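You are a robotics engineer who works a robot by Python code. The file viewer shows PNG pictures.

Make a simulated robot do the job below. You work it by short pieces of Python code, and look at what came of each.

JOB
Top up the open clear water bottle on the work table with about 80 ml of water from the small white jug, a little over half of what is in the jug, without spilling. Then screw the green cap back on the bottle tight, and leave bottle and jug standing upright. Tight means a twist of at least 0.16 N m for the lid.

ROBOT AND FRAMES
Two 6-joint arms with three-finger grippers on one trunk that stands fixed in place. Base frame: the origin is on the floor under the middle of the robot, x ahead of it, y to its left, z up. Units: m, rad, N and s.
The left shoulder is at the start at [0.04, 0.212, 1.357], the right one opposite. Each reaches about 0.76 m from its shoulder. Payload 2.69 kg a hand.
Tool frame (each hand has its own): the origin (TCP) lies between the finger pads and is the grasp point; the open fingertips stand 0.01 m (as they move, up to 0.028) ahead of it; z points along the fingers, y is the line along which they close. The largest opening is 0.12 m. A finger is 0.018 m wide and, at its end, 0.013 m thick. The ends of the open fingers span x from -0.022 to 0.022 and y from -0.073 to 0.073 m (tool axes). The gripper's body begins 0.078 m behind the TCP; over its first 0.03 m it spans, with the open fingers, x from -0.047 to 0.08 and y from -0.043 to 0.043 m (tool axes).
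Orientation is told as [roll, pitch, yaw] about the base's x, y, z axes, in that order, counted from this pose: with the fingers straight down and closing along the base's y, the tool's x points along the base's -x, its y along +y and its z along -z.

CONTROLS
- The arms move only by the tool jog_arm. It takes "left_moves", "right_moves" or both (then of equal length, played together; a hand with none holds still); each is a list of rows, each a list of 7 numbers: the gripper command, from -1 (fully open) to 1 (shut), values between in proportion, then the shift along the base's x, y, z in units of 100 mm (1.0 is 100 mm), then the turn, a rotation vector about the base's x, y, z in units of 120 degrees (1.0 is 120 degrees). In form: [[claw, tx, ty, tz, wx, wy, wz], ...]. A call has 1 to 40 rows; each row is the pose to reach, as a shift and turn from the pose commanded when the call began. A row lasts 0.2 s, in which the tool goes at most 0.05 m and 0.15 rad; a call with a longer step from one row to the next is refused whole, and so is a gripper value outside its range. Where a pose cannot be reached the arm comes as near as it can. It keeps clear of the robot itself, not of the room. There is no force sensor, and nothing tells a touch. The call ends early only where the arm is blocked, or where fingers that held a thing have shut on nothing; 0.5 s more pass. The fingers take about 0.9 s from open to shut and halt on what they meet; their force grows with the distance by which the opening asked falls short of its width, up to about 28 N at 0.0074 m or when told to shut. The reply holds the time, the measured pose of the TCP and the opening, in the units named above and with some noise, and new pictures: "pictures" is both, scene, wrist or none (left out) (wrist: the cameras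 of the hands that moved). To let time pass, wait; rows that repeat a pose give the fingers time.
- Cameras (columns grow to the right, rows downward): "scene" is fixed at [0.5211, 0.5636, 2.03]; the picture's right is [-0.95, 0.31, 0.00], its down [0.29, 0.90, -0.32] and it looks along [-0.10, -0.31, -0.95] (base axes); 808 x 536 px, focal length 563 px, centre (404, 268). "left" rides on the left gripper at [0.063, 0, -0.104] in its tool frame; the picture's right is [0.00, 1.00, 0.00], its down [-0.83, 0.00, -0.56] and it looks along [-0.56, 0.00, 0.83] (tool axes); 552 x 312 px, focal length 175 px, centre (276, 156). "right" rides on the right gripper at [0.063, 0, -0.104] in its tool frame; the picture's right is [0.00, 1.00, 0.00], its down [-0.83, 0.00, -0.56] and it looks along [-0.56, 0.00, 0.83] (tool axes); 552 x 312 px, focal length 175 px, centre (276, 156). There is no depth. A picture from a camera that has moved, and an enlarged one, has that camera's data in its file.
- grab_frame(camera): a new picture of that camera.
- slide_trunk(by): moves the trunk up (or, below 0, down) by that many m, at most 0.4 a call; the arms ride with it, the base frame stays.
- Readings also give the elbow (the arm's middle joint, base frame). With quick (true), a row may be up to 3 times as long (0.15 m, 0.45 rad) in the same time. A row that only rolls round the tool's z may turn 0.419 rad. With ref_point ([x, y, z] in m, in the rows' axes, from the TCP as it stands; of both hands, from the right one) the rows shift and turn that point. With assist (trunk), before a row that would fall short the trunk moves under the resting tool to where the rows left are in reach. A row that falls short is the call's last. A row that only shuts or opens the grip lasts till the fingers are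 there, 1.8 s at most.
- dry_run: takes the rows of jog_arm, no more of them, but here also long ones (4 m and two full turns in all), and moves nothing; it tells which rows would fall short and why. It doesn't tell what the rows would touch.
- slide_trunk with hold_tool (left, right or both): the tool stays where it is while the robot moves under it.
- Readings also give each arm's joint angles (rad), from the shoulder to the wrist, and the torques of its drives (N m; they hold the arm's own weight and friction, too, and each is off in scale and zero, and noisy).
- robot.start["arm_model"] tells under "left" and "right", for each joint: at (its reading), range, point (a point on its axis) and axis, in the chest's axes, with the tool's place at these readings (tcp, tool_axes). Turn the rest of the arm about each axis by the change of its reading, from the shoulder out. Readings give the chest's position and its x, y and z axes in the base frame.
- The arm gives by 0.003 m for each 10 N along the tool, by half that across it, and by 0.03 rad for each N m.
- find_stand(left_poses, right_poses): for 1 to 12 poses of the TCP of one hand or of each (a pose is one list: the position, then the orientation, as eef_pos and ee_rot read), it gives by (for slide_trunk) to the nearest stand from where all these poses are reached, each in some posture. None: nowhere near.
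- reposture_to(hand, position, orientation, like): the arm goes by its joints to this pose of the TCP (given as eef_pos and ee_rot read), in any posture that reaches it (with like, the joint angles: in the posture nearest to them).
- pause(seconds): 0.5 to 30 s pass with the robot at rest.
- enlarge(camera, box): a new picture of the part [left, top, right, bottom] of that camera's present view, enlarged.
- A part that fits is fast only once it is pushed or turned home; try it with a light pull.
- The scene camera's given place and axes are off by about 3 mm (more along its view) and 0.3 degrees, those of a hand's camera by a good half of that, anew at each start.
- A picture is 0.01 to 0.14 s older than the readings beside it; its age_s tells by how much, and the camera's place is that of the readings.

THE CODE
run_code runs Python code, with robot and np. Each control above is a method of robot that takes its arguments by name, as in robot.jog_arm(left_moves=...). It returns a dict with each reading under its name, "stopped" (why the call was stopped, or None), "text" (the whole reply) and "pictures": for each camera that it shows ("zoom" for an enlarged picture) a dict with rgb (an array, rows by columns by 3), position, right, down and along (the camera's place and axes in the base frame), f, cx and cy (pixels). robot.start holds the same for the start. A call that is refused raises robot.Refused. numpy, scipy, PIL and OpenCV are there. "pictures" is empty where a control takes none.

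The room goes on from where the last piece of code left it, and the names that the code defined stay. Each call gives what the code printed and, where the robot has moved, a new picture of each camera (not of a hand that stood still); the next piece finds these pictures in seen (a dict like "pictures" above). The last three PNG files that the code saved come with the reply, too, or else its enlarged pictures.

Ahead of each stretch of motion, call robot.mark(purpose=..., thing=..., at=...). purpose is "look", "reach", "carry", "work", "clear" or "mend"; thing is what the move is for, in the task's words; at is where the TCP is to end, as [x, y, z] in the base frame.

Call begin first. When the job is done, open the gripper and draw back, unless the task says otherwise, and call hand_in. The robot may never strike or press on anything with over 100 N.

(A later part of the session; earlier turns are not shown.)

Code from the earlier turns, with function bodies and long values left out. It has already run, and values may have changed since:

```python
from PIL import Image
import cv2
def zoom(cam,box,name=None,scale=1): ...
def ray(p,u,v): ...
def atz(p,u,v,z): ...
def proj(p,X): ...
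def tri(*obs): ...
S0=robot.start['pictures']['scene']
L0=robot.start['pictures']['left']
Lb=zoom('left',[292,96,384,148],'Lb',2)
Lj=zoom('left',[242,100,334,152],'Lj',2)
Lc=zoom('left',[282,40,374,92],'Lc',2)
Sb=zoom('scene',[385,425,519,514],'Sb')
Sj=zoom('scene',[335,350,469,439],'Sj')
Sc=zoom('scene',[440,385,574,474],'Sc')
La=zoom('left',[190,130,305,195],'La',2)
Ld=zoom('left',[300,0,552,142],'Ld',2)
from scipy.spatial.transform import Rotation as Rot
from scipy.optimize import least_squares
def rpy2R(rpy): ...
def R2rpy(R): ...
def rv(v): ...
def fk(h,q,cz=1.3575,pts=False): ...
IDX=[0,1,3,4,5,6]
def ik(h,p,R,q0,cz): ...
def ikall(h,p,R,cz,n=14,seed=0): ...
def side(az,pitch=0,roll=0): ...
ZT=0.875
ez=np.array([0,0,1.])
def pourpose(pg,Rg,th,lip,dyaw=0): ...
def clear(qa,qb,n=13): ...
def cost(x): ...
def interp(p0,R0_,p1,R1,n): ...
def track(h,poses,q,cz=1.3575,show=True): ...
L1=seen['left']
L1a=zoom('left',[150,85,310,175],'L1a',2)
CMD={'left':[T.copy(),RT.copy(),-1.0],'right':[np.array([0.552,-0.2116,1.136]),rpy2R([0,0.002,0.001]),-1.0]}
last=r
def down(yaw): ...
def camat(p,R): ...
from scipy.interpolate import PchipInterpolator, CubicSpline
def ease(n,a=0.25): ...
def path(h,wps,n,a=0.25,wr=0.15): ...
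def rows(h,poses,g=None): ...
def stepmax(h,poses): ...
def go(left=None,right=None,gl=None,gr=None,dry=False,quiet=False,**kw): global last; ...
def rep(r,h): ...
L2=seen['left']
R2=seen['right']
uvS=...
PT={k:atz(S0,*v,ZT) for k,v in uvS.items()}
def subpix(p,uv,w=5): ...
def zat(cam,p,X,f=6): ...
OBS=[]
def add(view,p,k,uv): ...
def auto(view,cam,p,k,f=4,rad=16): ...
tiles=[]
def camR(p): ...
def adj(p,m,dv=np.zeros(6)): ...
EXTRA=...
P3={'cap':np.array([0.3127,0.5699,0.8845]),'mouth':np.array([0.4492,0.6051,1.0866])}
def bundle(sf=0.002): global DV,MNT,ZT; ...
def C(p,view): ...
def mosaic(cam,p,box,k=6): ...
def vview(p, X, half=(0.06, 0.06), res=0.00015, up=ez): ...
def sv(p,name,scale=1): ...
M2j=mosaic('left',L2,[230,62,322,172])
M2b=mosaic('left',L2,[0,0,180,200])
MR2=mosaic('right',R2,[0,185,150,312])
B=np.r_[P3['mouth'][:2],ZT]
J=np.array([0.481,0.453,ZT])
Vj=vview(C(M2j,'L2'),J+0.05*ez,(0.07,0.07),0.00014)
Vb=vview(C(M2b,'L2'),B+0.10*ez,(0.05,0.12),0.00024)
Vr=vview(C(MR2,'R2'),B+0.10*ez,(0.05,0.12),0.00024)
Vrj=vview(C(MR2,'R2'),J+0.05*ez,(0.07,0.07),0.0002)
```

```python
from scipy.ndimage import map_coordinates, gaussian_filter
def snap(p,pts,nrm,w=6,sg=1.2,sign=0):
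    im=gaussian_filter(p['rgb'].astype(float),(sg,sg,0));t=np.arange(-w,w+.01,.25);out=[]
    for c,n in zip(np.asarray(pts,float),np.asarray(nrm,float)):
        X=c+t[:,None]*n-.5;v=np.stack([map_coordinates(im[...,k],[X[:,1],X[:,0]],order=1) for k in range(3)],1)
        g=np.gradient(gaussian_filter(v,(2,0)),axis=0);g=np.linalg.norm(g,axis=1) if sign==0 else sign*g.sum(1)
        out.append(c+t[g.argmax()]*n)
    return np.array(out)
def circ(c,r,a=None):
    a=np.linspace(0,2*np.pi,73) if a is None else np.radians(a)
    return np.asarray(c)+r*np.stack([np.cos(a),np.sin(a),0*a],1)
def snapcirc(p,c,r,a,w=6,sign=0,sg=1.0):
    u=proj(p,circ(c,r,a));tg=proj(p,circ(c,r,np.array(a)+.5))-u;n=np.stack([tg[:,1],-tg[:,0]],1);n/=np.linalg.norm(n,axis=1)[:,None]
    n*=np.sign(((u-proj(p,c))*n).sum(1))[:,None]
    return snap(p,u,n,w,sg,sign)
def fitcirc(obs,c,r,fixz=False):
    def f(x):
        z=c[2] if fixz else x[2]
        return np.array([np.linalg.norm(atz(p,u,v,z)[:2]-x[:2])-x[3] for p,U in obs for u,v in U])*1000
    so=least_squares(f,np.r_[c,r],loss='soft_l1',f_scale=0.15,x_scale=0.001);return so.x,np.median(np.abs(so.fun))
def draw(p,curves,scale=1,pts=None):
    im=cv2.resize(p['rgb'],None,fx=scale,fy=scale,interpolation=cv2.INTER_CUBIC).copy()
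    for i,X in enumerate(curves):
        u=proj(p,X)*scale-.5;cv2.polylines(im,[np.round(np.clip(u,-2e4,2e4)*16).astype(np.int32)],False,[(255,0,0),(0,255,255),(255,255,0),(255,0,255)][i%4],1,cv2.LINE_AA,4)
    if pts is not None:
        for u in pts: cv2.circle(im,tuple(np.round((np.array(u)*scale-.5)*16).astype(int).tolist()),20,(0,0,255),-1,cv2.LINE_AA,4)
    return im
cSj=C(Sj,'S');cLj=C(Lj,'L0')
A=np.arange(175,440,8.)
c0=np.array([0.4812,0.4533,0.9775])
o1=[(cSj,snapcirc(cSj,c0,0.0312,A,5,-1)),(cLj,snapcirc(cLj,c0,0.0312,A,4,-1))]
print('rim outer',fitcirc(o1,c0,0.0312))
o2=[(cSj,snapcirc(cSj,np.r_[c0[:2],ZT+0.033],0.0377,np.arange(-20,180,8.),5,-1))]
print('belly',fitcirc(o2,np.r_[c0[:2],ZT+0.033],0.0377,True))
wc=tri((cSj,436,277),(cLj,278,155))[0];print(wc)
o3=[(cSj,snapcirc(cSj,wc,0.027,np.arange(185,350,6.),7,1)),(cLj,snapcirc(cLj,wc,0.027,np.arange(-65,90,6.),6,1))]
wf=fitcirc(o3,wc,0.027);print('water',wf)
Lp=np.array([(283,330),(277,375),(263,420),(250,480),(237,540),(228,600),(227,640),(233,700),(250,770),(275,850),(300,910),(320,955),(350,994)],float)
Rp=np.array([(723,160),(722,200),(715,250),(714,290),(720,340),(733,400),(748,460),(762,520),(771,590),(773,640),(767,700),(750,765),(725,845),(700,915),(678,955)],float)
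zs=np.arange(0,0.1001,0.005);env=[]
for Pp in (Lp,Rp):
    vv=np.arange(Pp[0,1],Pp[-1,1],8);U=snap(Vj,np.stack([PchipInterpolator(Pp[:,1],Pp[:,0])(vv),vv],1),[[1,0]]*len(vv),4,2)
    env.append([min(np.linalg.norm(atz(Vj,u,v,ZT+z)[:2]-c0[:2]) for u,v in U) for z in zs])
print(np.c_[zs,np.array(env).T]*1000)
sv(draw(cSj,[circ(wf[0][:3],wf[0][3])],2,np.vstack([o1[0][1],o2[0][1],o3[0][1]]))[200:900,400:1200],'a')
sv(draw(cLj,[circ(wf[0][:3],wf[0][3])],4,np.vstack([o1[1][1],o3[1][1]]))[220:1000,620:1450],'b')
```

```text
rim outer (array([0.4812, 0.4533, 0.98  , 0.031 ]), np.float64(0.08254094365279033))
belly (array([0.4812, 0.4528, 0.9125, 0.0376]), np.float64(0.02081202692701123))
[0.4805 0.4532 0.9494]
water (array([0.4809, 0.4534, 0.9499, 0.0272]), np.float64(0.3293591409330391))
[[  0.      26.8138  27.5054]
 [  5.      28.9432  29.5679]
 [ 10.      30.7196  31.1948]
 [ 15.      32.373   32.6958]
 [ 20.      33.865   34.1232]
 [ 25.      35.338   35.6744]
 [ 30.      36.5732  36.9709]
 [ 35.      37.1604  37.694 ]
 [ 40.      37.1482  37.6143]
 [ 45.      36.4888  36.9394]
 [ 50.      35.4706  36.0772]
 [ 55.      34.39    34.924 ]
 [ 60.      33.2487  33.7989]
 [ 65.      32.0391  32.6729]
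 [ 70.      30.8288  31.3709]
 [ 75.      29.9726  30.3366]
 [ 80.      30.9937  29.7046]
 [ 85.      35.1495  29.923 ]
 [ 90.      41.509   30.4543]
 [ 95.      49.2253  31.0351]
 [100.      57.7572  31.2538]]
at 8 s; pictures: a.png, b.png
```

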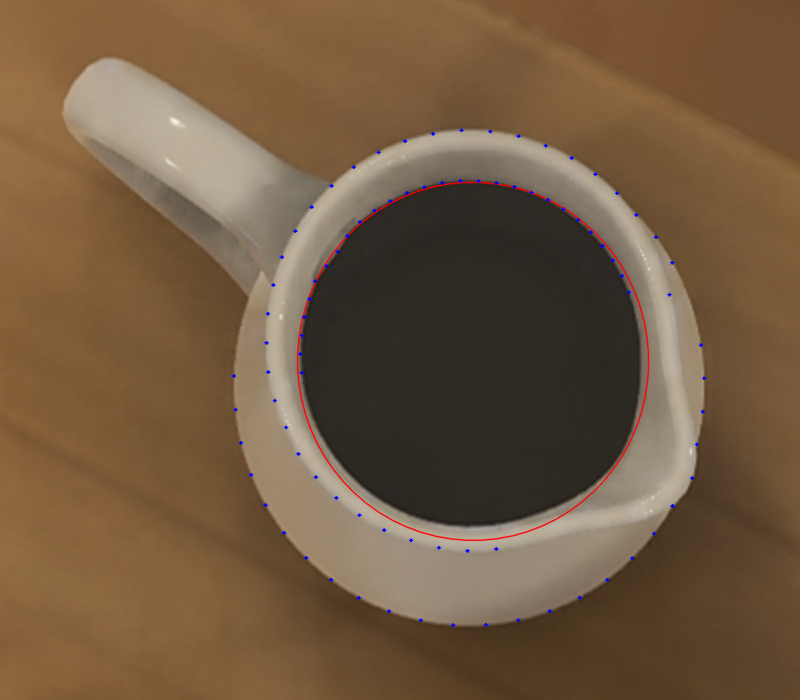

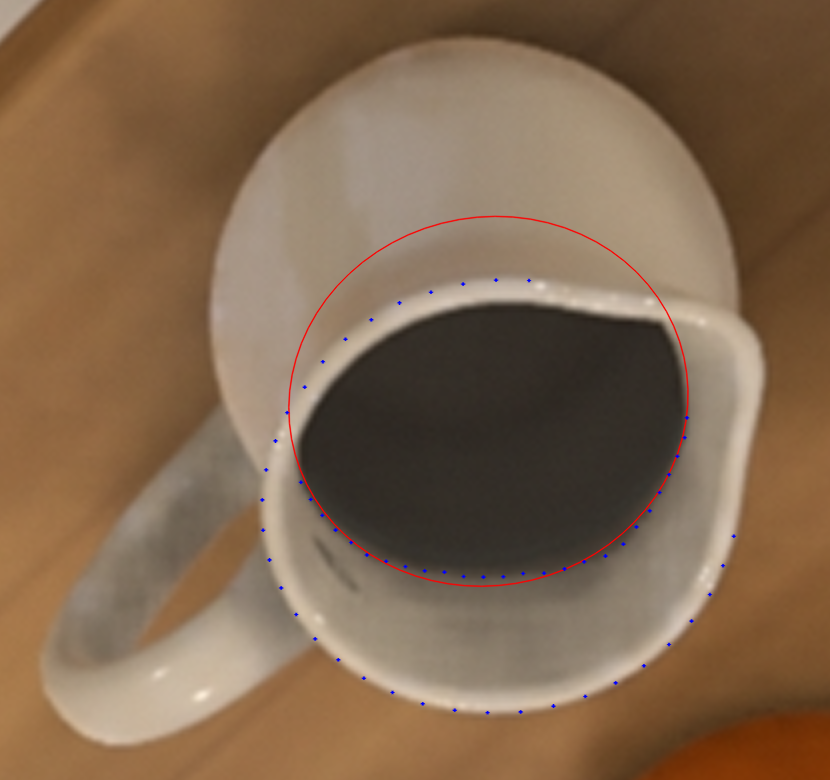

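```python
J=np.array([0.4812,0.4531,ZT])
Vrj2=Vrj
print('lip outer',tri((cSj,543,350),(cLj,689/2,277/2),(Vj,246,205)))
print('lip crest',tri((cSj,538.5,346),(cLj,683/2,279/2),(Vj,257,195),(Vrj,285,31)))
print('handle',tri((cSj,241,141),(Vrj,545,410)))
# top view of the rim, metric
def topview(p,c,half=0.05,res=0.00012):
    n=int(2*half/res);uu,vv=np.meshgrid((np.arange(n)+.5-n/2)*res,(np.arange(n)+.5-n/2)*res)
    uv=proj(p,c+uu[...,None]*np.array([1,0,0])-vv[...,None]*np.array([0,1,0])).astype(np.float32)-.5
    return cv2.remap(p['rgb'],uv[...,0],uv[...,1],cv2.INTER_CUBIC)
tv=[topview(p,J+0.1005*ez,0.045,0.00015) for p in (cSj,cLj,C(M2j,'L2'))]
for t in tv:
    for a in (120,125,130): cv2.line(t,(300,300),(int(300+300*np.cos(np.radians(a))),int(300-300*np.sin(np.radians(a)))),(255,0,0),1)
    for rr in (30,35,40): cv2.circle(t,(300,300),int(rr/0.15),(0,255,255),1)
sv(np.hstack(tv),'a')
PZ=np.array([0,5,10,15,20,25,30,35,40,45,50,55,60,65,70,75,80,85,90,95,101])/1000
PR=np.array([26.5,29.2,31,32.5,34,35.5,36.8,37.5,37.4,36.7,35.8,34.65,33.5,32.35,31.1,30.1,29.5,29.7,30.2,30.7,31.2])/1000
g=np.arange(-0.042,0.042,0.0007)+0.00035;gx,gy,gz=np.meshgrid(g,g,np.arange(0,0.101,0.0007)+0.00035,indexing='ij')
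def vol(wall=0.0035,bot=0.005,rl=0.038,zl=0.101):
    m=(np.hypot(gx,gy)<np.interp(gz,PZ,PR)-wall)&(gz>bot);x=gx[m];z=gz[m]
    return lambda th: ((z-zl)*np.cos(np.radians(th))-(x-rl)*np.sin(np.radians(th))<0).sum()*0.0007**3*1e6
TH=np.arange(44,90,2)
print(TH)
for kw in (dict(),dict(rl=0.0277),dict(wall=0.0045,bot=0.007)):
    V=vol(**kw);print(kw,round(V(0)),[round(V(t)) for t in TH])
```

```text
lip outer (array([0.4579, 0.4852, 0.9801]), [[-0.3, -1.5], [0.0, 0.4], [-3.6, 1.3]])
lip crest (array([0.4595, 0.4839, 0.98  ]), [[-2.2, -0.0], [0.3, 2.2], [-2.1, 7.2], [-6.0, -1.8]])
handle (array([0.527 , 0.3945, 0.9524]), [[-2.3, 1.0], [-4.4, -0.2]])
[44 46 48 50 52 54 56 58 60 62 64 66 68 70 72 74 76 78 80 82 84 86 88]
{} 266 [175, 167, 158, 148, 138, 128, 117, 105, 94, 82, 72, 61, 52, 42, 34, 26, 19, 13, 8, 4, 1, 0, 0]
{'rl': 0.0277} 266 [202, 196, 190, 183, 175, 166, 158, 148, 138, 127, 116, 105, 94, 84, 73, 63, 54, 45, 36, 29, 21, 15, 9]
{'wall': 0.0045, 'bot': 0.007} 244 [160, 152, 144, 135, 125, 116, 105, 94, 84, 73, 63, 54, 45, 37, 29, 22, 16, 10, 6, 2, 0, 0, 0]
at 8 s; pictures: a.png
```

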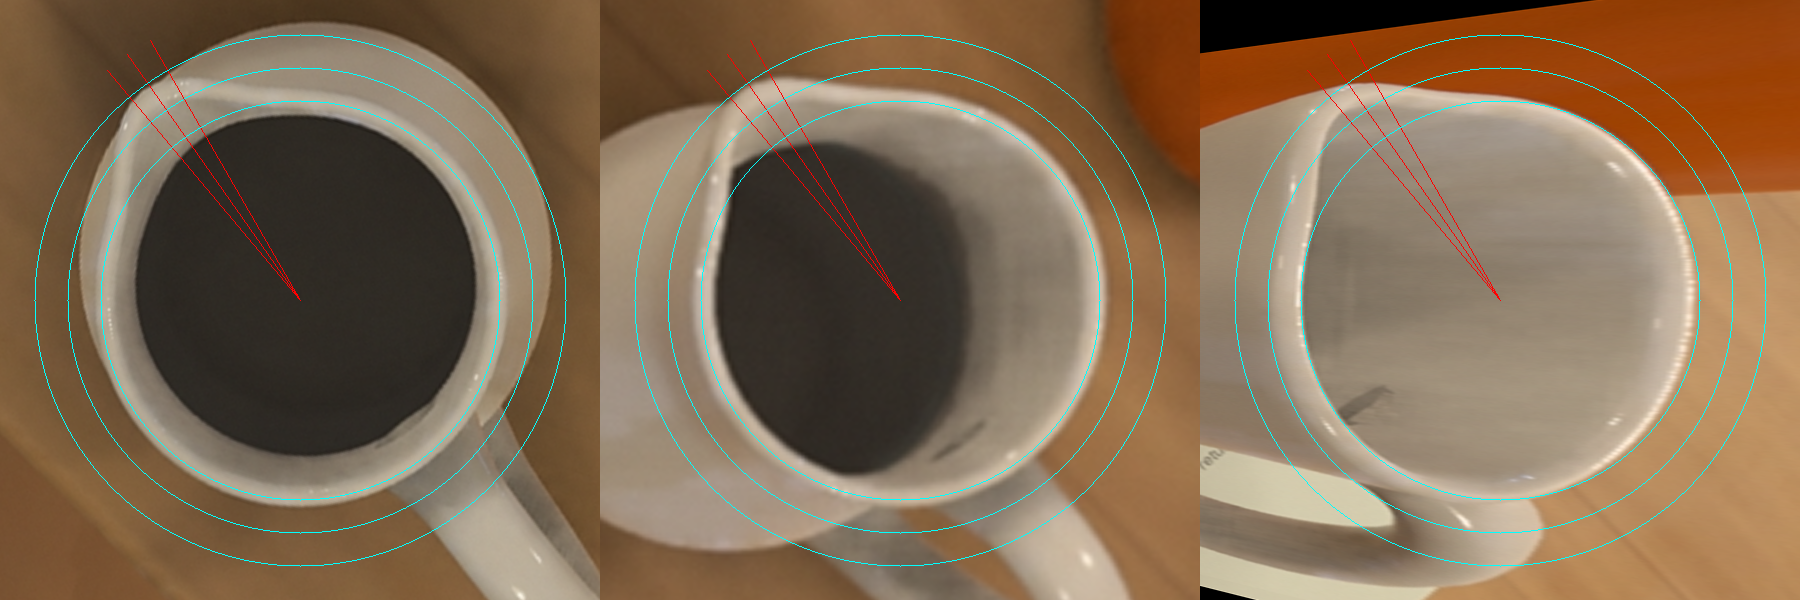

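```python
U=snapcirc(cLj,np.r_[J[:2],ZT+0.062],0.029,np.arange(-60,100,5.),6,1)
for z in (0.05,0.055,0.06,0.065,0.07):
    rr=np.array([np.linalg.norm(atz(cLj,u,v,ZT+z)[:2]-J[:2]) for u,v in U]);print(z,rr.mean().round(4),rr.std().round(5),np.interp(z,PZ,PR))
cSb=C(Sb,'S')
mc=P3['mouth'].copy()
print('inner',fitcirc([(cSb,snapcirc(cSb,mc,0.0115,np.arange(0,360,10.),5,-1))],mc,0.0115,True))
rc=mc-0.016*ez
print('ring',fitcirc([(cSb,snapcirc(cSb,rc,0.016,np.arange(0,360,10.),3,1))],rc,0.016,True))
saz=np.radians(127);s=np.array([np.cos(saz),np.sin(saz),0]);lip0=J+0.038*s+0.101*ez
BZ=np.array([0,.133,.186,.19,.191,.197,.198,.2115]);BR=np.array([.0325,.0325,.013,.013,.0168,.0168,.014,.014])
bz=np.linspace(0,.2115,200);bprof=np.r_[np.c_[np.interp(bz,BZ,BR),bz],[[.011,.2115],[.0125,.2115]]]
def dbottle(X,Bc=None):
    Bc=B if Bc is None else Bc
    rz=np.c_[np.linalg.norm(X[:,:2]-Bc[:2],axis=1),X[:,2]-Bc[2]]
    d=np.linalg.norm(rz[:,None]-bprof[None],axis=2).min(1)
    return (d*np.where((rz[:,1]<.2115)&(rz[:,0]<np.interp(rz[:,1],BZ,BR)),-1,1)).min()
def box(x,y,z,n=7): return np.array(np.meshgrid(*[np.linspace(*a,n) for a in(x,y,z)])).reshape(3,-1).T
fing=np.r_[box((-.01,.01),(-.052,-.0375),(0,.024)),box((-.011,.011),(-.061,-.0375),(-.03,0)),box((-.01,.01),(-.055,-.03),(-.08,-.03))]
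body=np.r_[box((-.047,.04),(-.043,.043),(-.2,-.078)),box((.04,.085),(-.022,.022),(-.13,-.085))]
body2=box((-.047,.08),(-.043,.043),(-.108,-.078))
jugp=np.vstack([circ(J+z*ez,np.interp(z,PZ,PR)) for z in np.arange(0,.101,.003)]+[J+z*ez+np.array([np.cos(saz+a),np.sin(saz+a),0])*(np.interp(z,PZ,PR)+0.009*np.exp(-(a/.33)**2)*(z-.078)/.022) for z in np.linspace(.078,.1,12) for a in np.linspace(-.6,.6,15)])
Rg=side(0,13);pg=J+0.0375*ez-0.011*Rg[:,2];print(pg)
for th in (20,30,40,45,50,60,70,80):
    lp=mc+0.008*ez-0.003*s
    p,R=pourpose(pg,Rg,th,lp);Rj=R@Rg.T
    print(th,[round(1000*dbottle(X),1) for X in (p+fing@R.T,p+body@R.T,p+body2@R.T,lp+(jugp-lip0)@Rj.T)],ik('left',p,R,[0.2,0.7,0,0.7,0,0.9,-1.8],1.3575),proj(camat(p,R),[lp,mc]).round())
```

```text
0.05 0.0345 0.00221 0.0358
0.055 0.0325 0.00174 0.03465
0.06 0.0307 0.00127 0.0335
0.065 0.0288 0.00087 0.032350000000000004
0.07 0.0271 0.00082 0.031100000000000003
inner (array([0.4482, 0.6011, 1.0907, 0.011 ]), np.float64(0.1647893365580846))
ring (array([0.4481, 0.6013, 1.0753, 0.0163]), np.float64(0.1190286575884561))
[0.4705 0.4531 0.9194]
20 [np.float64(-23.5), np.float64(21.0), np.float64(20.9), np.float64(-3.2)] (array([ 0.0815,  0.8293,  0.    ,  0.8399, -0.1413,  0.6979, -1.9274]), np.float64(5.118513543084088e-11)) [[199.  58.]
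 [190.  78.]]
30 [np.float64(-21.7), np.float64(17.0), np.float64(16.2), np.float64(-1.2)] (array([ 0.1387,  0.7808,  0.    ,  0.7583, -0.066 ,  0.8042, -1.899 ]), np.float64(1.6064795561458708e-09)) [[199.  58.]
 [187.  76.]]
40 [np.float64(-13.9), np.float64(15.7), np.float64(16.1), np.float64(0.5)] (array([ 0.1933,  0.7354,  0.    ,  0.6833,  0.0052,  0.9009, -1.8561]), np.float64(8.027465684771777e-12)) [[199.  58.]
 [183.  74.]]
45 [np.float64(-9.8), np.float64(16.7), np.float64(17.1), np.float64(1.7)] (array([ 0.2188,  0.714 ,  0.    ,  0.6499,  0.0414,  0.9446, -1.8309]), np.float64(6.951394889172888e-12)) [[199.  58.]
 [182.  72.]]
50 [np.float64(-6.9), np.float64(17.8), np.float64(17.8), np.float64(2.8)] (array([ 0.2426,  0.6935,  0.    ,  0.6205,  0.0788,  0.9844, -1.8038]), np.float64(2.043328462504623e-08)) [[199.  58.]
 [180.  71.]]
60 [np.float64(0.8), np.float64(19.1), np.float64(18.8), np.float64(4.8)] (array([ 0.2826,  0.6554,  0.    ,  0.5775,  0.1599,  1.0502, -1.7462]), np.float64(2.421346530194188e-13)) [[199.  58.]
 [178.  67.]]
70 [np.float64(8.6), np.float64(19.2), np.float64(19.2), np.float64(6.3)] (array([ 0.3095,  0.6213,  0.    ,  0.5627,  0.2525,  1.094 , -1.6884]), np.float64(1.5789045431957066e-11)) [[199.  58.]
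 [176.  63.]]
80 [np.float64(17.0), np.float64(18.3), np.float64(18.5), np.float64(7.4)] (array([ 0.3221,  0.5913,  0.    ,  0.5797,  0.3585,  1.1151, -1.6357]), np.float64(9.648128182518176e-11)) [[199.  58.]
 [175.  58.]]
at 8 s; pictures: none, as the robot has not moved
```

```python
Sg=C(zoom('scene',[385,320,545,426]),'S')
pL=np.array(last['left_eef_pos']);RL=rpy2R(last['left_ee_rot'])
def planeview(p,o,eu,ev,ur,vr,res=0.0002,grid=0.01):
    uu,vv=np.meshgrid(np.arange(ur[0],ur[1],res)+res/2,np.arange(vr[1],vr[0],-res)-res/2)
    uv=proj(p,o+uu[...,None]*eu+vv[...,None]*ev).astype(np.float32)-.5
    im=cv2.remap(p['rgb'],uv[...,0],uv[...,1],cv2.INTER_CUBIC)
    if grid:
        for a in np.arange(np.ceil(ur[0]/grid-1e-6),ur[1]/grid):
            for b in np.arange(np.ceil(vr[0]/grid-1e-6),vr[1]/grid):
                c=(int(round((a*grid-ur[0])/res)),int(round((vr[1]-b*grid)/res)))
                cv2.circle(im,c,2 if (a%5==0 and b%5==0) else 1,(255,0,0) if (a==0 or b==0) else (255,255,0),-1)
    return im
a=planeview(Sg,pL+0.009*RL[:,0],RL[:,1],RL[:,2],(-.09,0),(-.14,.03));b=planeview(Sg,pL+0.022*RL[:,0],RL[:,1],RL[:,2],(0,.09),(-.14,.03))
sv(np.hstack([a,b]),'a')
sv(np.hstack([planeview(p,J,-s,ez,(0,.09),(0,.11),0.00018) for p in (C(M2j,'L2'),C(MR2,'R2'),cLj)]),'b')
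```

```text
at 8 s; pictures: a.png, b.png
```

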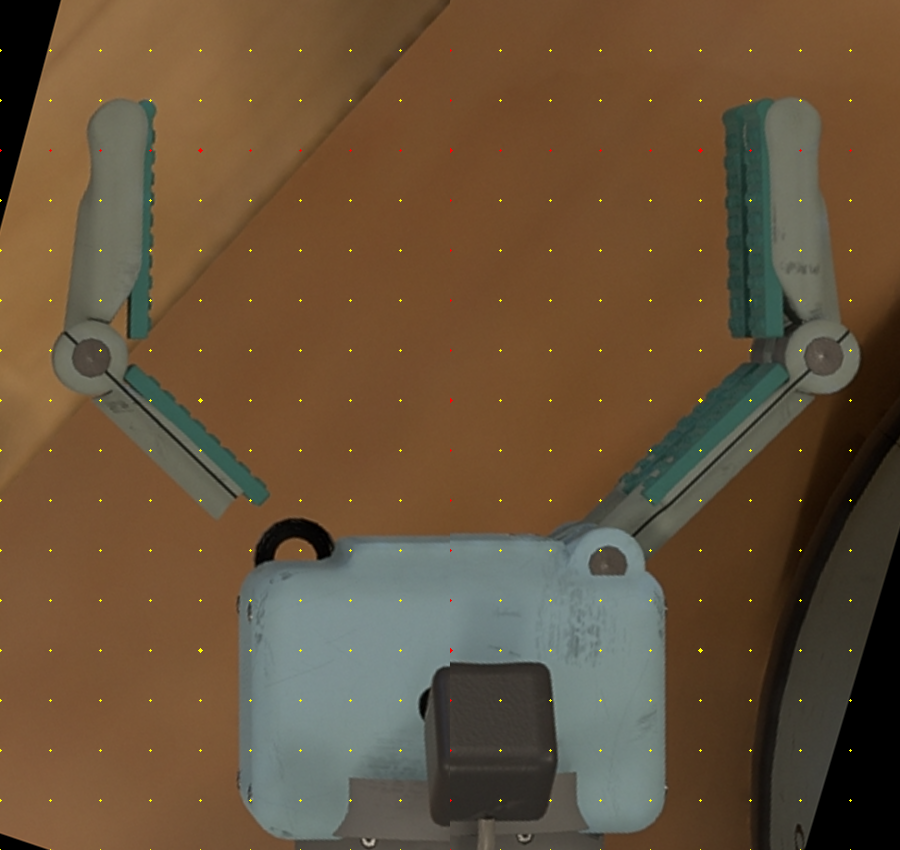

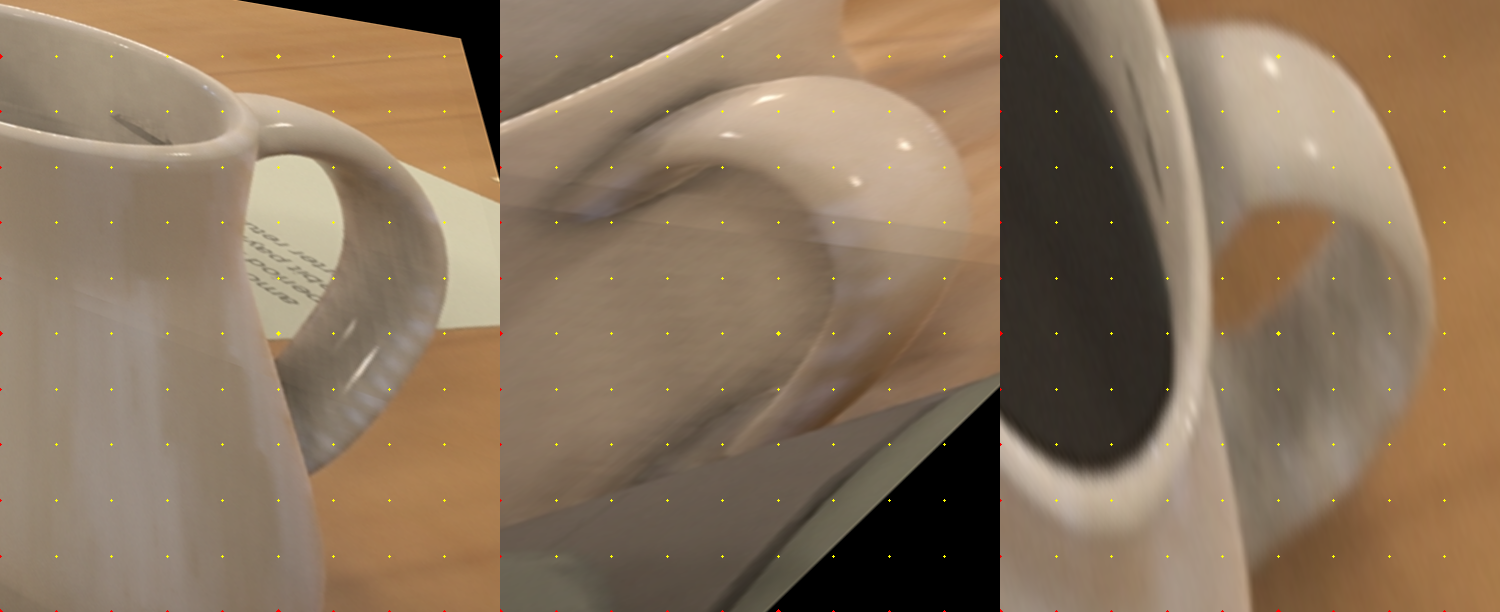

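```python
def handpts(w):
    yk=w/2+0.013;zk=-0.0825+np.sqrt(0.059**2-(yk-0.031)**2);out=[]
    for sg,xs in ((-1,(-.009,0,.009)),(1,(-.022,-.013,-.004,.004,.013,.022))):
        for x in xs:
            for t in np.linspace(0,1,14):
                out+= [[x,sg*w/2,zk+0.051*t],[x,sg*(w/2+0.02-0.007*t),zk+0.051*t]]
                for o in(-.007,.008): out.append([x,sg*(0.031+(yk-0.031)*t+o),-0.0825+(zk+0.0825)*t])
    return np.r_[np.array(out),box((-.03,.03),(-.043,.043),(-.14,-.078)),box((-.047,-.03),(-.025,.025),(-.14,-.085),4),box((.045,.085),(-.015,.015),(-.14,-.095),4),box((-.04,.04),(-.04,.04),(-.25,-.14),4)]
def tiltpose(pg,Rg,th,lip,dyaw):
    Rj=rv(ez*np.radians(dyaw))@rv(np.cross(ez,s)*np.radians(th));return lip+Rj@(pg-lip0),Rj@Rg,Rj
Rg=side(127,84);pg=J+0.0375*ez-0.009*Rg[:,2];print(pg)
CZ=1.2875
qg,e=ik('left',pg,Rg,[0.9,0.5,0,0.6,0.3,-1.5,-1.4],CZ);print('grasp',qg,e)
qa,e=ik('left',pg+0.12*ez,Rg,qg,1.3575);print('above',qa,e)
hp=handpts(0.075)
for dy in (65,85):
  sp=rv(ez*np.radians(dy))@s;q=qg
  for th,hh in ((35,.025),(40,.016),(45,.01),(50,.008),(60,.007),(70,.007),(80,.007)):
    lp=mc+hh*ez-0.003*sp
    p,R,Rj=tiltpose(pg,Rg,th,lp,dy);q,e=ik('left',p,R,q,CZ)
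    print(dy,th,[round(1000*dbottle(X)) for X in (p+hp@R.T,lp+(jugp-lip0)@Rj.T)],q[IDX].round(2),round(e,4),proj(camat(p,R),[lp,mc]).round().tolist())
qn=np.array(last['left_joint angles']);ho=handpts(0.12)
for t in np.linspace(0,1,11):
    T,RT=fk('left',qn+(qa-qn)*t);X=T+ho@RT.T
    print(round(t,1),T,X[:,2].min().round(3),np.hypot(np.maximum(np.linalg.norm(X[:,:2]-J[:2],axis=1)-0.04,0),np.maximum(X[:,2]-0.98,0)).min().round(3),round(dbottle(X),3))
```

```text
[0.4818 0.4523 0.9259]
grasp [ 0.9782  0.4524  0.      0.5808  0.1458 -1.6338 -1.3043] 1.1270175771011917e-09
above [ 0.9867  0.4763  0.      0.7665  0.1591 -1.8281 -1.2957] 3.7940422019597943e-08
65 35 [40, 13] [ 1.24  0.83  0.5   0.5  -1.39 -0.52] 0.0 [[276.0, 110.0], [276.0, 52.0]]
65 40 [38, 8] [ 1.04  0.88  0.72  0.67 -1.37 -0.43] 0.0 [[276.0, 110.0], [276.0, 65.0]]
65 45 [36, 3] [ 0.89  0.93  0.87  0.81 -1.29 -0.37] 0.0 [[276.0, 110.0], [276.0, 77.0]]
65 50 [35, 3] [ 0.76  0.98  0.98  0.92 -1.19 -0.31] 0.0 [[276.0, 110.0], [276.0, 81.0]]
65 60 [35, 4] [ 0.52  1.08  1.15  1.1  -0.93 -0.21] 0.0 [[276.0, 110.0], [276.0, 84.0]]
65 70 [32, 5] [ 0.29  1.17  1.26  1.23 -0.62 -0.14] 0.0 [[276.0, 110.0], [276.0, 84.0]]
65 80 [29, 6] [ 0.09  1.24  1.32  1.32 -0.29 -0.1 ] 0.0 [[276.0, 110.0], [276.0, 85.0]]
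85 35 [40, 13] [ 1.17  0.82  0.62  0.36 -1.39 -0.12] 0.0 [[276.0, 110.0], [276.0, 52.0]]
85 40 [38, 8] [ 0.99  0.86  0.83  0.48 -1.36 -0.03] 0.0 [[276.0, 110.0], [276.0, 65.0]]
85 45 [36, 3] [ 0.85  0.9   0.98  0.56 -1.29  0.06] 0.0 [[276.0, 110.0], [276.0, 77.0]]
85 50 [35, 3] [ 0.73  0.94  1.1   0.61 -1.21  0.14] 0.0 [[276.0, 110.0], [276.0, 81.0]]
85 60 [35, 4] [ 0.51  1.03  1.28  0.63 -1.01  0.33] 0.0 [[276.0, 110.0], [276.0, 84.0]]
85 70 [32, 5] [ 0.31  1.1   1.41  0.54 -0.8   0.57] 0.0 [[276.0, 110.0], [276.0, 84.0]]
85 80 [29, 6] [ 0.15  1.14  1.48  0.26 -0.62  0.91] 0.0 [[276.0, 110.0], [276.0, 85.0]]
0.0 [0.3859 0.4526 0.9681] 0.935 0.06 0.057
0.1 [0.4188 0.4848 0.9512] 0.926 0.006 0.018
0.2 [0.4448 0.5129 0.9388] 0.91 0.0 -0.011
0.3 [0.4645 0.5346 0.9306] 0.895 0.0 -0.023
0.4 [0.4786 0.548  0.9268] 0.886 0.0 -0.027
0.5 [0.488 0.552 0.928] 0.884 0.0 -0.02
0.6 [0.4936 0.5465 0.9353] 0.892 0.0 -0.003
0.7 [0.4958 0.5322 0.9498] 0.911 0.016 0.009
0.8 [0.4948 0.5103 0.9725] 0.941 0.01 0.023
0.9 [0.4903 0.483  1.0044] 0.983 0.005 0.047
1.0 [0.4818 0.4523 1.0459] 1.034 0.059 0.088
at 8 s; pictures: none, as the robot has not moved
```

```python
def wristpath(h,q0,q1,pts,n,cz,a=0.2,wu=None):
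    P=np.array([fk(h,q0,cz)[0]]+[np.array(p) for p in pts]+[fk(h,q1,cz)[0]])
    u=np.linspace(0,1,len(P)) if wu is None else np.array(wu);sp=PchipInterpolator(u,P);q=q0.copy();out=[];Q=[]
    for t in np.clip(ease(n,a),0,1):
        q[4:]=q0[4:]+(q1[4:]-q0[4:])*t
        def f(x):
            q[[0,1,3]]=x;return fk(h,q,cz)[0]-sp(t)
        q[[0,1,3]]=least_squares(f,q[[0,1,3]]).x
        T,RT=fk(h,q,cz);out.append((T,Rot.from_matrix(RT).as_matrix()));Q.append(q.copy())
    return out,Q
def djug(X): return np.hypot(np.maximum(np.linalg.norm(X[:,:2]-J[:2],axis=1)-0.04,0),np.maximum(X[:,2]-0.98,0)).min()
qn,_=ik('left',CMD['left'][0],CMD['left'][1],qn,1.3575)
pl,Q=wristpath('left',qn,qa,[[0.405,0.447,1.02]],24,1.3575)
pl[-1]=(pg+0.12*ez,Rg)
for (T,RT),q in zip(pl,Q):
    X=T+ho@RT.T;print(T,q[IDX].round(2),djug(X).round(3),round(dbottle(X),3))
d=go(pl,dry=True)
```

```text
[0.385  0.4529 0.9687] [-0.4   0.74  1.34  0.26  0.45 -2.66] 0.061 0.057
[0.3851 0.4525 0.9708] [-0.42  0.77  1.37  0.26  0.42 -2.64] 0.06 0.057
[0.3853 0.4519 0.9743] [-0.44  0.81  1.43  0.26  0.35 -2.61] 0.058 0.057
[0.3858 0.4511 0.979 ] [-0.48  0.88  1.5   0.26  0.27 -2.55] 0.056 0.057
[0.3869 0.4502 0.9849] [-0.51  0.96  1.58  0.25  0.15 -2.49] 0.054 0.057
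[0.3885 0.4494 0.991 ] [-0.54  1.04  1.66  0.25  0.04 -2.41] 0.053 0.057
[0.3906 0.4487 0.9967] [-0.56  1.11  1.73  0.24 -0.08 -2.34] 0.054 0.057
[0.393  0.4481 1.0021] [-0.56  1.15  1.79  0.23 -0.2  -2.27] 0.056 0.057
[0.3957 0.4476 1.0072] [-0.54  1.17  1.85  0.23 -0.32 -2.2 ] 0.058 0.057
[0.3986 0.4473 1.0119] [-0.51  1.15  1.9   0.22 -0.44 -2.13] 0.061 0.058
[0.4017 0.4471 1.0162] [-0.47  1.12  1.94  0.22 -0.56 -2.06] 0.058 0.061
[0.405 0.447 1.02 ] [-0.41  1.07  1.97  0.21 -0.68 -1.98] 0.056 0.065
[0.409  0.4471 1.0235] [-0.35  1.    1.99  0.21 -0.8  -1.91] 0.054 0.069
[0.4141 0.4472 1.027 ] [-0.28  0.94  2.    0.2  -0.92 -1.84] 0.053 0.075
[0.4204 0.4475 1.0302] [-0.19  0.87  2.    0.2  -1.04 -1.77] 0.055 0.081
[0.4277 0.4479 1.0333] [-0.1   0.8   1.99  0.19 -1.16 -1.7 ] 0.057 0.087
[0.4359 0.4484 1.0362] [-0.01  0.73  1.96  0.18 -1.28 -1.63] 0.051 0.094
[0.4449 0.449  1.0388] [ 0.1   0.67  1.91  0.18 -1.4  -1.55] 0.044 0.101
[0.4545 0.4498 1.0412] [ 0.22  0.62  1.83  0.17 -1.52 -1.48] 0.038 0.108
[0.464  0.4506 1.0431] [ 0.35  0.57  1.72  0.17 -1.63 -1.42] 0.035 0.115
[0.4716 0.4513 1.0444] [ 0.47  0.53  1.59  0.16 -1.72 -1.36] 0.035 0.112
[0.4772 0.4519 1.0453] [ 0.58  0.51  1.45  0.16 -1.78 -1.33] 0.038 0.108
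[0.4806 0.4522 1.0457] [ 0.68  0.49  1.32  0.16 -1.82 -1.3 ] 0.042 0.103
[0.4818 0.4523 1.0459] [ 0.72  0.49  1.25  0.16 -1.83 -1.3 ] 0.059 0.088
[(np.float64(0.0099), np.float64(0.3266))]
every row is in reach
at 8 s; pictures: scene
```

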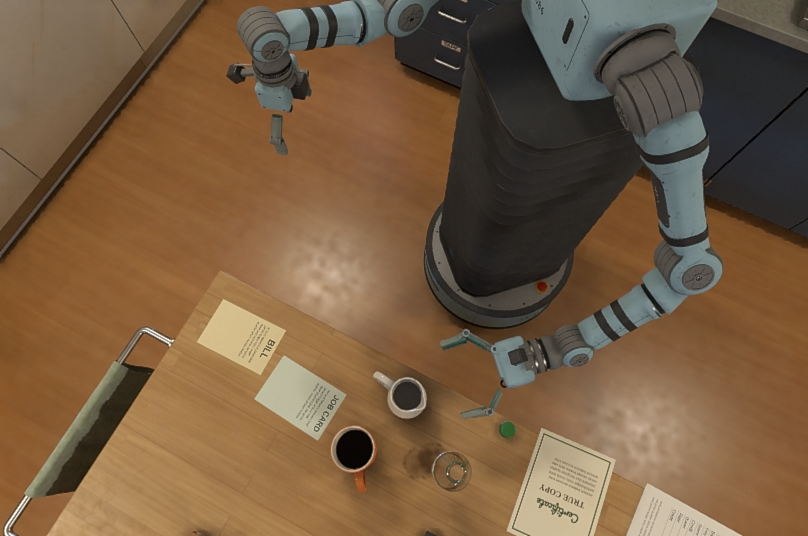

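```python
def bezpath(h,q0,q1,pts,n,cz,a=0.2,reg=0.02):
    P=np.array([fk(h,q0,cz)[0]]+[np.array(p) for p in pts]+[fk(h,q1,cz)[0]]);sp=PchipInterpolator(np.linspace(0,1,len(P)),P)
    def qq(x,t):
        d=np.zeros((2,7));d[:,IDX]=x.reshape(2,6);return q0+(q1-q0)*t+3*t*(1-t)**2*d[0]+3*t*t*(1-t)*d[1]
    x=least_squares(lambda x:np.concatenate([fk(h,qq(x,t),cz)[0]-sp(t) for t in np.linspace(.08,.92,10)]+[reg*x*np.tile([1,1,1,3,1,3],2)]),np.zeros(12)).x
    tt=np.linspace(0,1,60);F=[fk(h,qq(x,t),cz) for t in tt]
    u=np.cumsum([0]+[np.hypot(np.linalg.norm(b[0]-a_[0])/0.04,np.linalg.norm(Rot.from_matrix(b[1]@a_[1].T).as_rotvec())/0.15) for a_,b in zip(F,F[1:])])
    Q=[qq(x,t) for t in np.interp(ease(n,a),u/u[-1],tt)]
    return [(fk(h,q,cz)[0],Rot.from_matrix(fk(h,q,cz)[1]).as_matrix()) for q in Q],Q
pl,Q=bezpath('left',qn,qa,[[0.41,0.448,1.02]],23,1.3575)
pl[-1]=(pg+0.12*ez,Rg)
for (T,RT),q in zip(pl,Q):
    X=T+ho@RT.T;print(T,q[IDX].round(2),djug(X).round(3),round(dbottle(X),3))
d=go(pl,dry=True)
```

```text
[0.3852 0.4542 0.9691] [-0.4   0.75  1.34  0.26  0.45 -2.66] 0.061 0.056
[0.3863 0.4568 0.9723] [-0.42  0.79  1.39  0.26  0.39 -2.63] 0.061 0.053
[0.3891 0.4582 0.977 ] [-0.45  0.86  1.46  0.25  0.28 -2.58] 0.058 0.05
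[0.3943 0.4549 0.9823] [-0.48  0.94  1.58  0.24  0.08 -2.49] 0.053 0.05
[0.3999 0.4477 0.9883] [-0.47  0.99  1.73  0.24 -0.18 -2.37] 0.048 0.055
[0.4035 0.4432 0.9954] [-0.44  1.    1.84  0.23 -0.44 -2.27] 0.05 0.061
[0.4055 0.4426 1.0029] [-0.38  0.97  1.92  0.23 -0.66 -2.18] 0.049 0.065
[0.4068 0.4444 1.0102] [-0.31  0.94  1.97  0.23 -0.85 -2.1 ] 0.047 0.07
[0.4082 0.4473 1.0165] [-0.24  0.89  2.    0.23 -1.01 -2.02] 0.044 0.075
[0.4099 0.4503 1.0217] [-0.16  0.85  2.01  0.23 -1.16 -1.95] 0.042 0.082
[0.4127 0.4529 1.0256] [-0.08  0.8   1.99  0.23 -1.3  -1.89] 0.042 0.088
[0.4168 0.4545 1.0284] [ 0.01  0.75  1.96  0.23 -1.42 -1.82] 0.045 0.094
[0.4225 0.455  1.0304] [ 0.11  0.7   1.91  0.22 -1.53 -1.76] 0.049 0.099
[0.4301 0.4544 1.032 ] [ 0.21  0.65  1.84  0.22 -1.62 -1.7 ] 0.052 0.105
[0.4394 0.4529 1.0336] [ 0.31  0.6   1.75  0.22 -1.7  -1.64] 0.055 0.111
[0.45   0.451  1.0355] [ 0.42  0.57  1.64  0.21 -1.76 -1.58] 0.052 0.11
[0.4612 0.4491 1.0379] [ 0.54  0.53  1.5   0.2  -1.81 -1.52] 0.047 0.105
[0.4718 0.448  1.0408] [ 0.65  0.5   1.34  0.19 -1.84 -1.46] 0.046 0.101
[0.4797 0.4482 1.0435] [ 0.77  0.49  1.16  0.18 -1.85 -1.4 ] 0.049 0.097
[0.4831 0.4495 1.0451] [ 0.87  0.48  1.    0.17 -1.85 -1.35] 0.053 0.094
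[0.4833 0.451  1.0457] [ 0.93  0.48  0.87  0.17 -1.84 -1.32] 0.056 0.091
[0.4823 0.452  1.0459] [ 0.97  0.48  0.79  0.16 -1.83 -1.3 ] 0.058 0.089
[0.4818 0.4523 1.0459] [ 0.99  0.48  0.77  0.16 -1.83 -1.3 ] 0.059 0.088
[(np.float64(0.0116), np.float64(0.1515))]
every row is in reach
at 8 s; pictures: scene
```

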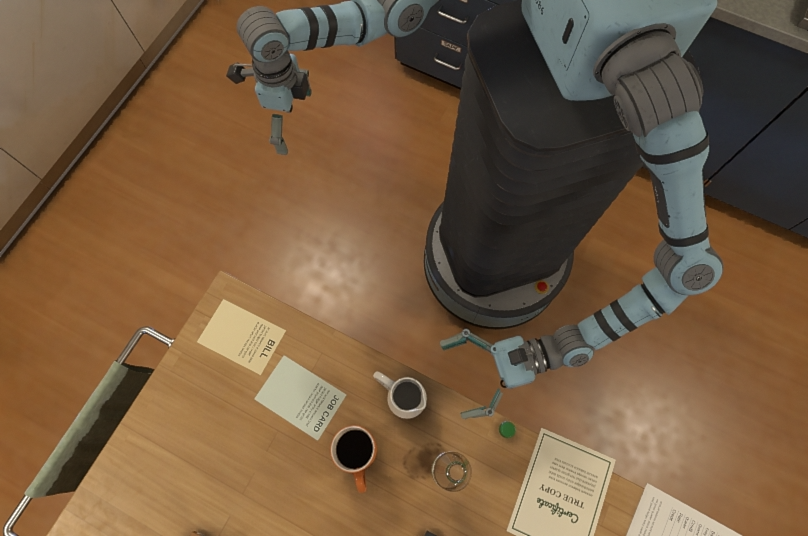

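```python
pl,Q=bezpath('left',qn,qa,[[0.41,0.448,1.02]],26,1.3575);pl[-1]=(pg+0.12*ez,Rg)
aa=np.radians(100);dv_=np.array([np.cos(aa),np.sin(aa),0])
Rr=rv(np.cross(dv_,ez)*np.radians(15))@down(152);prr=np.array([0.535,-0.03,1.125])
c=camat(prr-0.07*ez,Rr);print(Rr[:,2],c['position'],proj(c,[B,B+0.1*ez,B+0.21*ez,B+0.29*ez,B+[0.08,0.04,0.25]]).round().tolist())
pr=path('right',[(prr,Rr)],26)
d=go(pl,pr,dry=True)
if 'short' not in d['text']:
    robot.mark(purpose='reach',thing='small white jug',at=pg.tolist())
    r=go(pl,pr,gr=np.linspace(-1,-0.1,26))
```

```text
[-0.0449  0.2549 -0.9659] [ 0.5951 -0.0848  1.1454] [[137.0, 181.0], [110.0, 208.0], [71.0, 247.0], [33.0, 286.0], [6.0, 250.0]]
[(np.float64(0.0102), np.float64(0.1341)), (np.float64(0.0026), np.float64(0.0134))]
every row is in reach
left t 13.5 pos [0.4821, 0.4523, 1.0465] err mm [ 0.3 -0.   0.6] roterr [-0.001   0.0018  0.0022] w 0.1202 
   q [0.988, 0.475, 0.0, 0.766, 0.159, -1.827, -1.293] tau [16.68, 4.0, 0.2, 2.68, -0.27, -0.03, 0.0] chest [0.0012, 0.0, 1.3578]
right t 13.5 pos [0.5356, -0.0318, 1.1267] err mm [ 0.6 -1.8  1.7] roterr [ 0.0007 -0.0049 -0.0021] w 0.0657 
   q [1.216, -0.255, 0.0, 0.684, 0.182, -1.885, -2.354] tau [12.18, -2.45, -0.32, 4.59, 0.32, 0.07, 0.07] chest [0.0012, 0.0, 1.3578]
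at 14 s; pictures: scene, right, left
```

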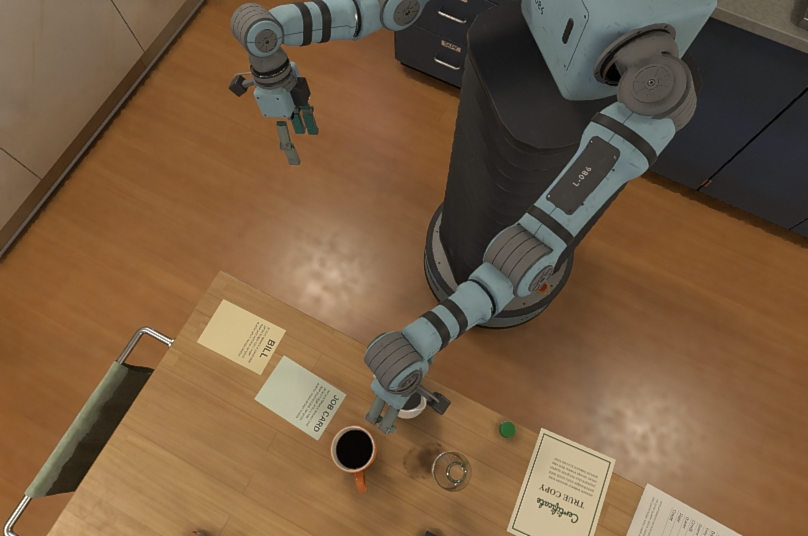

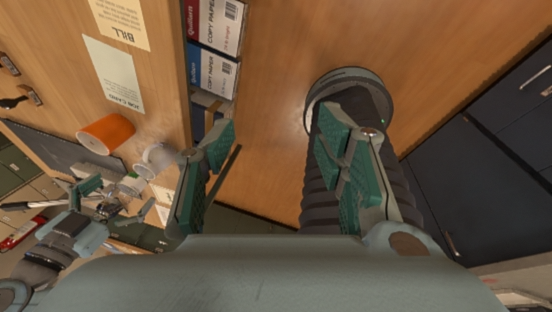

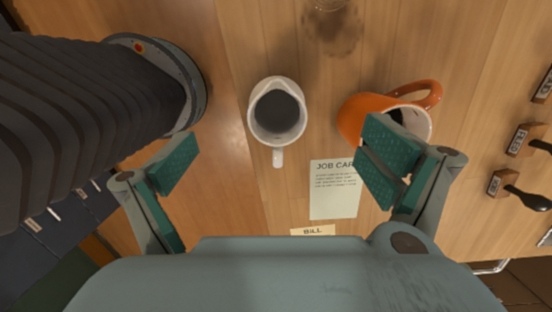

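```python
L3=seen['left'];R3=seen['right']
for k in ['j1','j2','j4','b2','b3']: auto('L3','left',L3,k,5,10)
for k in ['j1','j2','j3','j4','b2','b3']: auto('R3','right',R3,k,4,12)
bundle(0.002)
M3j=mosaic('left',L3,[232,70,322,170]);c3=C(M3j,'L3')
sv(np.hstack([cv2.resize((255*(M3j['rgb']/255.)**0.7).astype(np.uint8),None,fx=1.6,fy=1.6,interpolation=cv2.INTER_CUBIC),draw(c3,[circ(J+0.1*ez,0.031),circ(J+0.06*ez,0.030),np.array([lip0,J+0.07*ez-0.075*s]),circ(J+0.078*ez,0.026)],1.6)]),'a')
```

```text
cost 12.043034426906821 rms 0.3141652057806108 ZT 0.8792704245460625 1.0268502010192078 {'cap': array([0.3125, 0.5665, 0.8895]), 'mouth': array([0.4481, 0.6014, 1.0908])} [0.9117 0.7272 2.0163 0.8896 0.7466 1.3511]
{'S': array([ 0.0001, -0.0001,  0.0082,  0.0023, -0.0016, -0.0006,  0.001 ]), 'L': array([-0.0002,  0.0009, -0.0018,  0.0025, -0.0002,  0.001 , -0.0004]), 'R': array([ 0.0016,  0.0014, -0.    , -0.0023, -0.0018, -0.0007, -0.0001])}
{'L0': array([ 0.0001, -0.    , -0.0001,  0.0002,  0.0002,  0.0002]), 'L1': array([-0.0003, -0.0001,  0.0001,  0.0011, -0.0009, -0.0018]), 'L2': array([ 0.0001,  0.0001, -0.0001, -0.0007,  0.0005,  0.0008]), 'L3': array([ 0.0001,  0.0001, -0.    , -0.0002,  0.0002,  0.0009]), 'R2': array([-0.    , -0.    , -0.0001,  0.0002, -0.0006,  0.    ]), 'R3': array([ 0.0001,  0.0002,  0.0001, -0.0005,  0.0003, -0.0001]), 'S': array([0., 0., 0., 0., 0., 0.])}
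0.1522 0.102 0.1521 0.1021 0.15 0.2001
at 14 s; pictures: a.png
```

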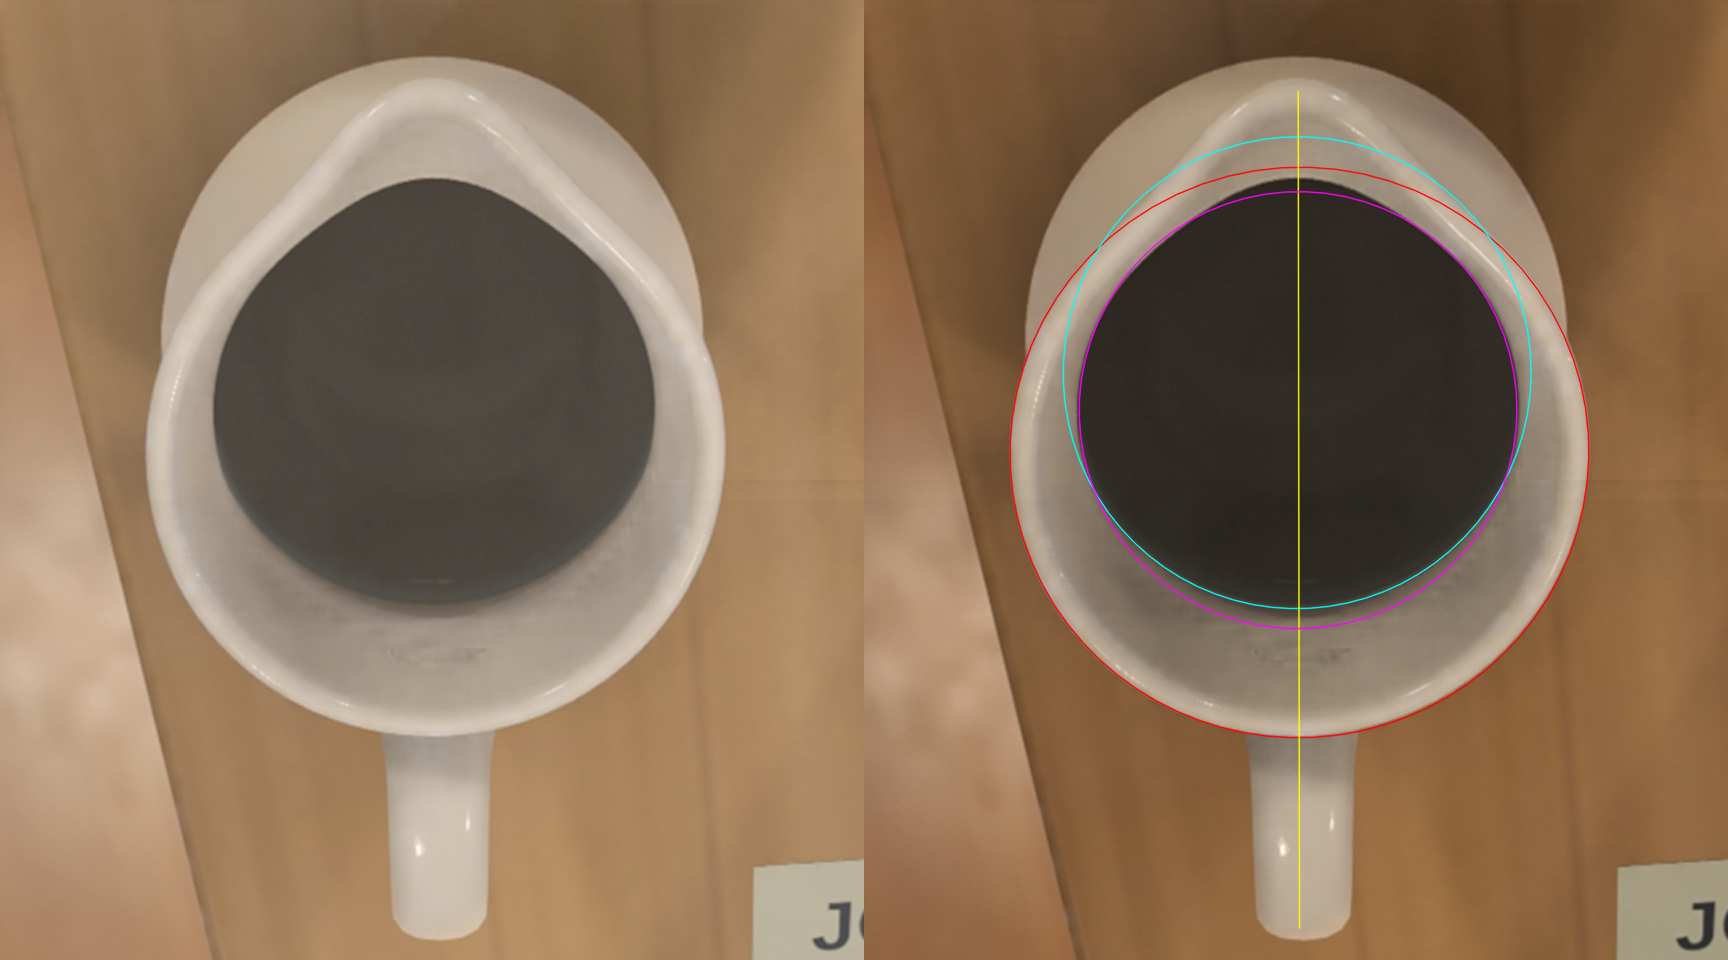

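```python
def gw(w): return float(np.clip(1-w/0.06,-1,1))
r=robot.slide_trunk(by=-0.07);CMD['left'][0]=CMD['left'][0]-0.07*ez;CMD['right'][0]=CMD['right'][0]-0.07*ez
rep(r,'left');rep(r,'right');print(r['stopped'])
err=np.array(r['left_eef_pos'])-CMD['left'][0]
if np.abs(err).max()<0.003 and not r['stopped']:
    pl=path('left',[(pg,Rg)],6)
    r=go(pl+[pl[-1]]*3,gl=[gw(w) for w in (.112,.104,.098,.094,.09,.086,.08,.073,0)])
```

```text
left t 15.0 pos [0.4837, 0.4522, 0.9753] err mm [ 1.9 -0.1 -0.6] roterr [ 0.     -0.0012 -0.0001] w 0.1202 
   q [0.99, 0.475, 0.0, 0.766, 0.159, -1.829, -1.295] tau [16.83, 3.13, 0.34, 2.77, -0.34, 0.07, -0.07] chest [0.0002, -0.0001, 1.2873]
right t 15.0 pos [0.5354, -0.0292, 1.0552] err mm [0.4 0.8 0.2] roterr [ 0.0007 -0.0049 -0.0021] w 0.0657 
   q [1.216, -0.257, 0.0, 0.688, 0.182, -1.89, -2.354] tau [11.6, -2.26, -0.43, 5.01, 0.34, 0.11, 0.04] chest [0.0002, -0.0001, 1.2873]
None
left t 18.1 pos [0.4812, 0.4531, 0.9262] err mm [-0.6  0.8  0.3] roterr [-0.0014 -0.001   0.    ] w 0.0733 
   q [0.986, 0.452, 0.0, 0.565, 0.145, -1.625, -1.306] tau [17.38, 3.76, 0.17, 2.91, -0.41, 0.41, -0.01] chest [-0.0003, -0.0005, 1.2877]
at 18 s; pictures: scene, right, left
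```

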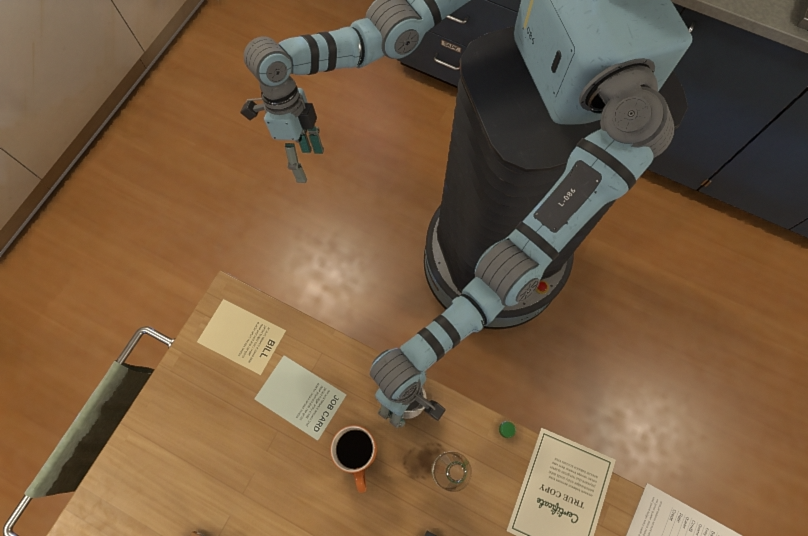

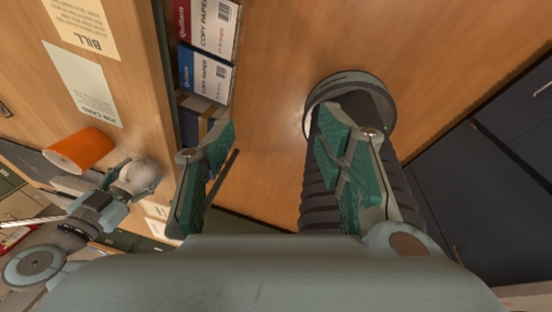

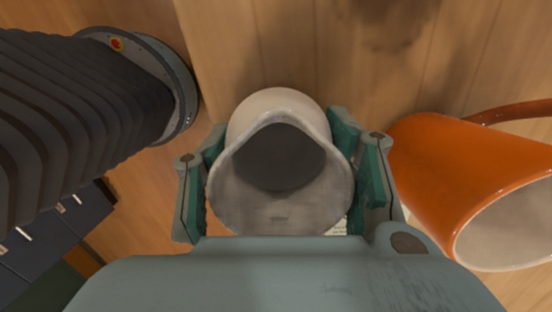

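```python
L4=seen['left'];R4=seen['right']
M4=mosaic('left',L4,[180,80,380,240],5);c4=C(M4,'L4')
sv(draw(dict(c4,rgb=(255*(M4['rgb']/255.)**0.7).astype(np.uint8)),[circ(J+0.1*ez,0.031),circ(J+0.06*ez,0.0298),np.array([lip0,J+0.07*ez-0.075*s]),circ(J+0.055*ez,0.031)],1.3),'a')
MR4=mosaic('right',R4,[70,140,180,240]);sv(vview(C(MR4,'R4'),J+0.07*ez,(0.09,0.09),0.00022),'b')
```

```text
at 18 s; pictures: a.png, b.png
```

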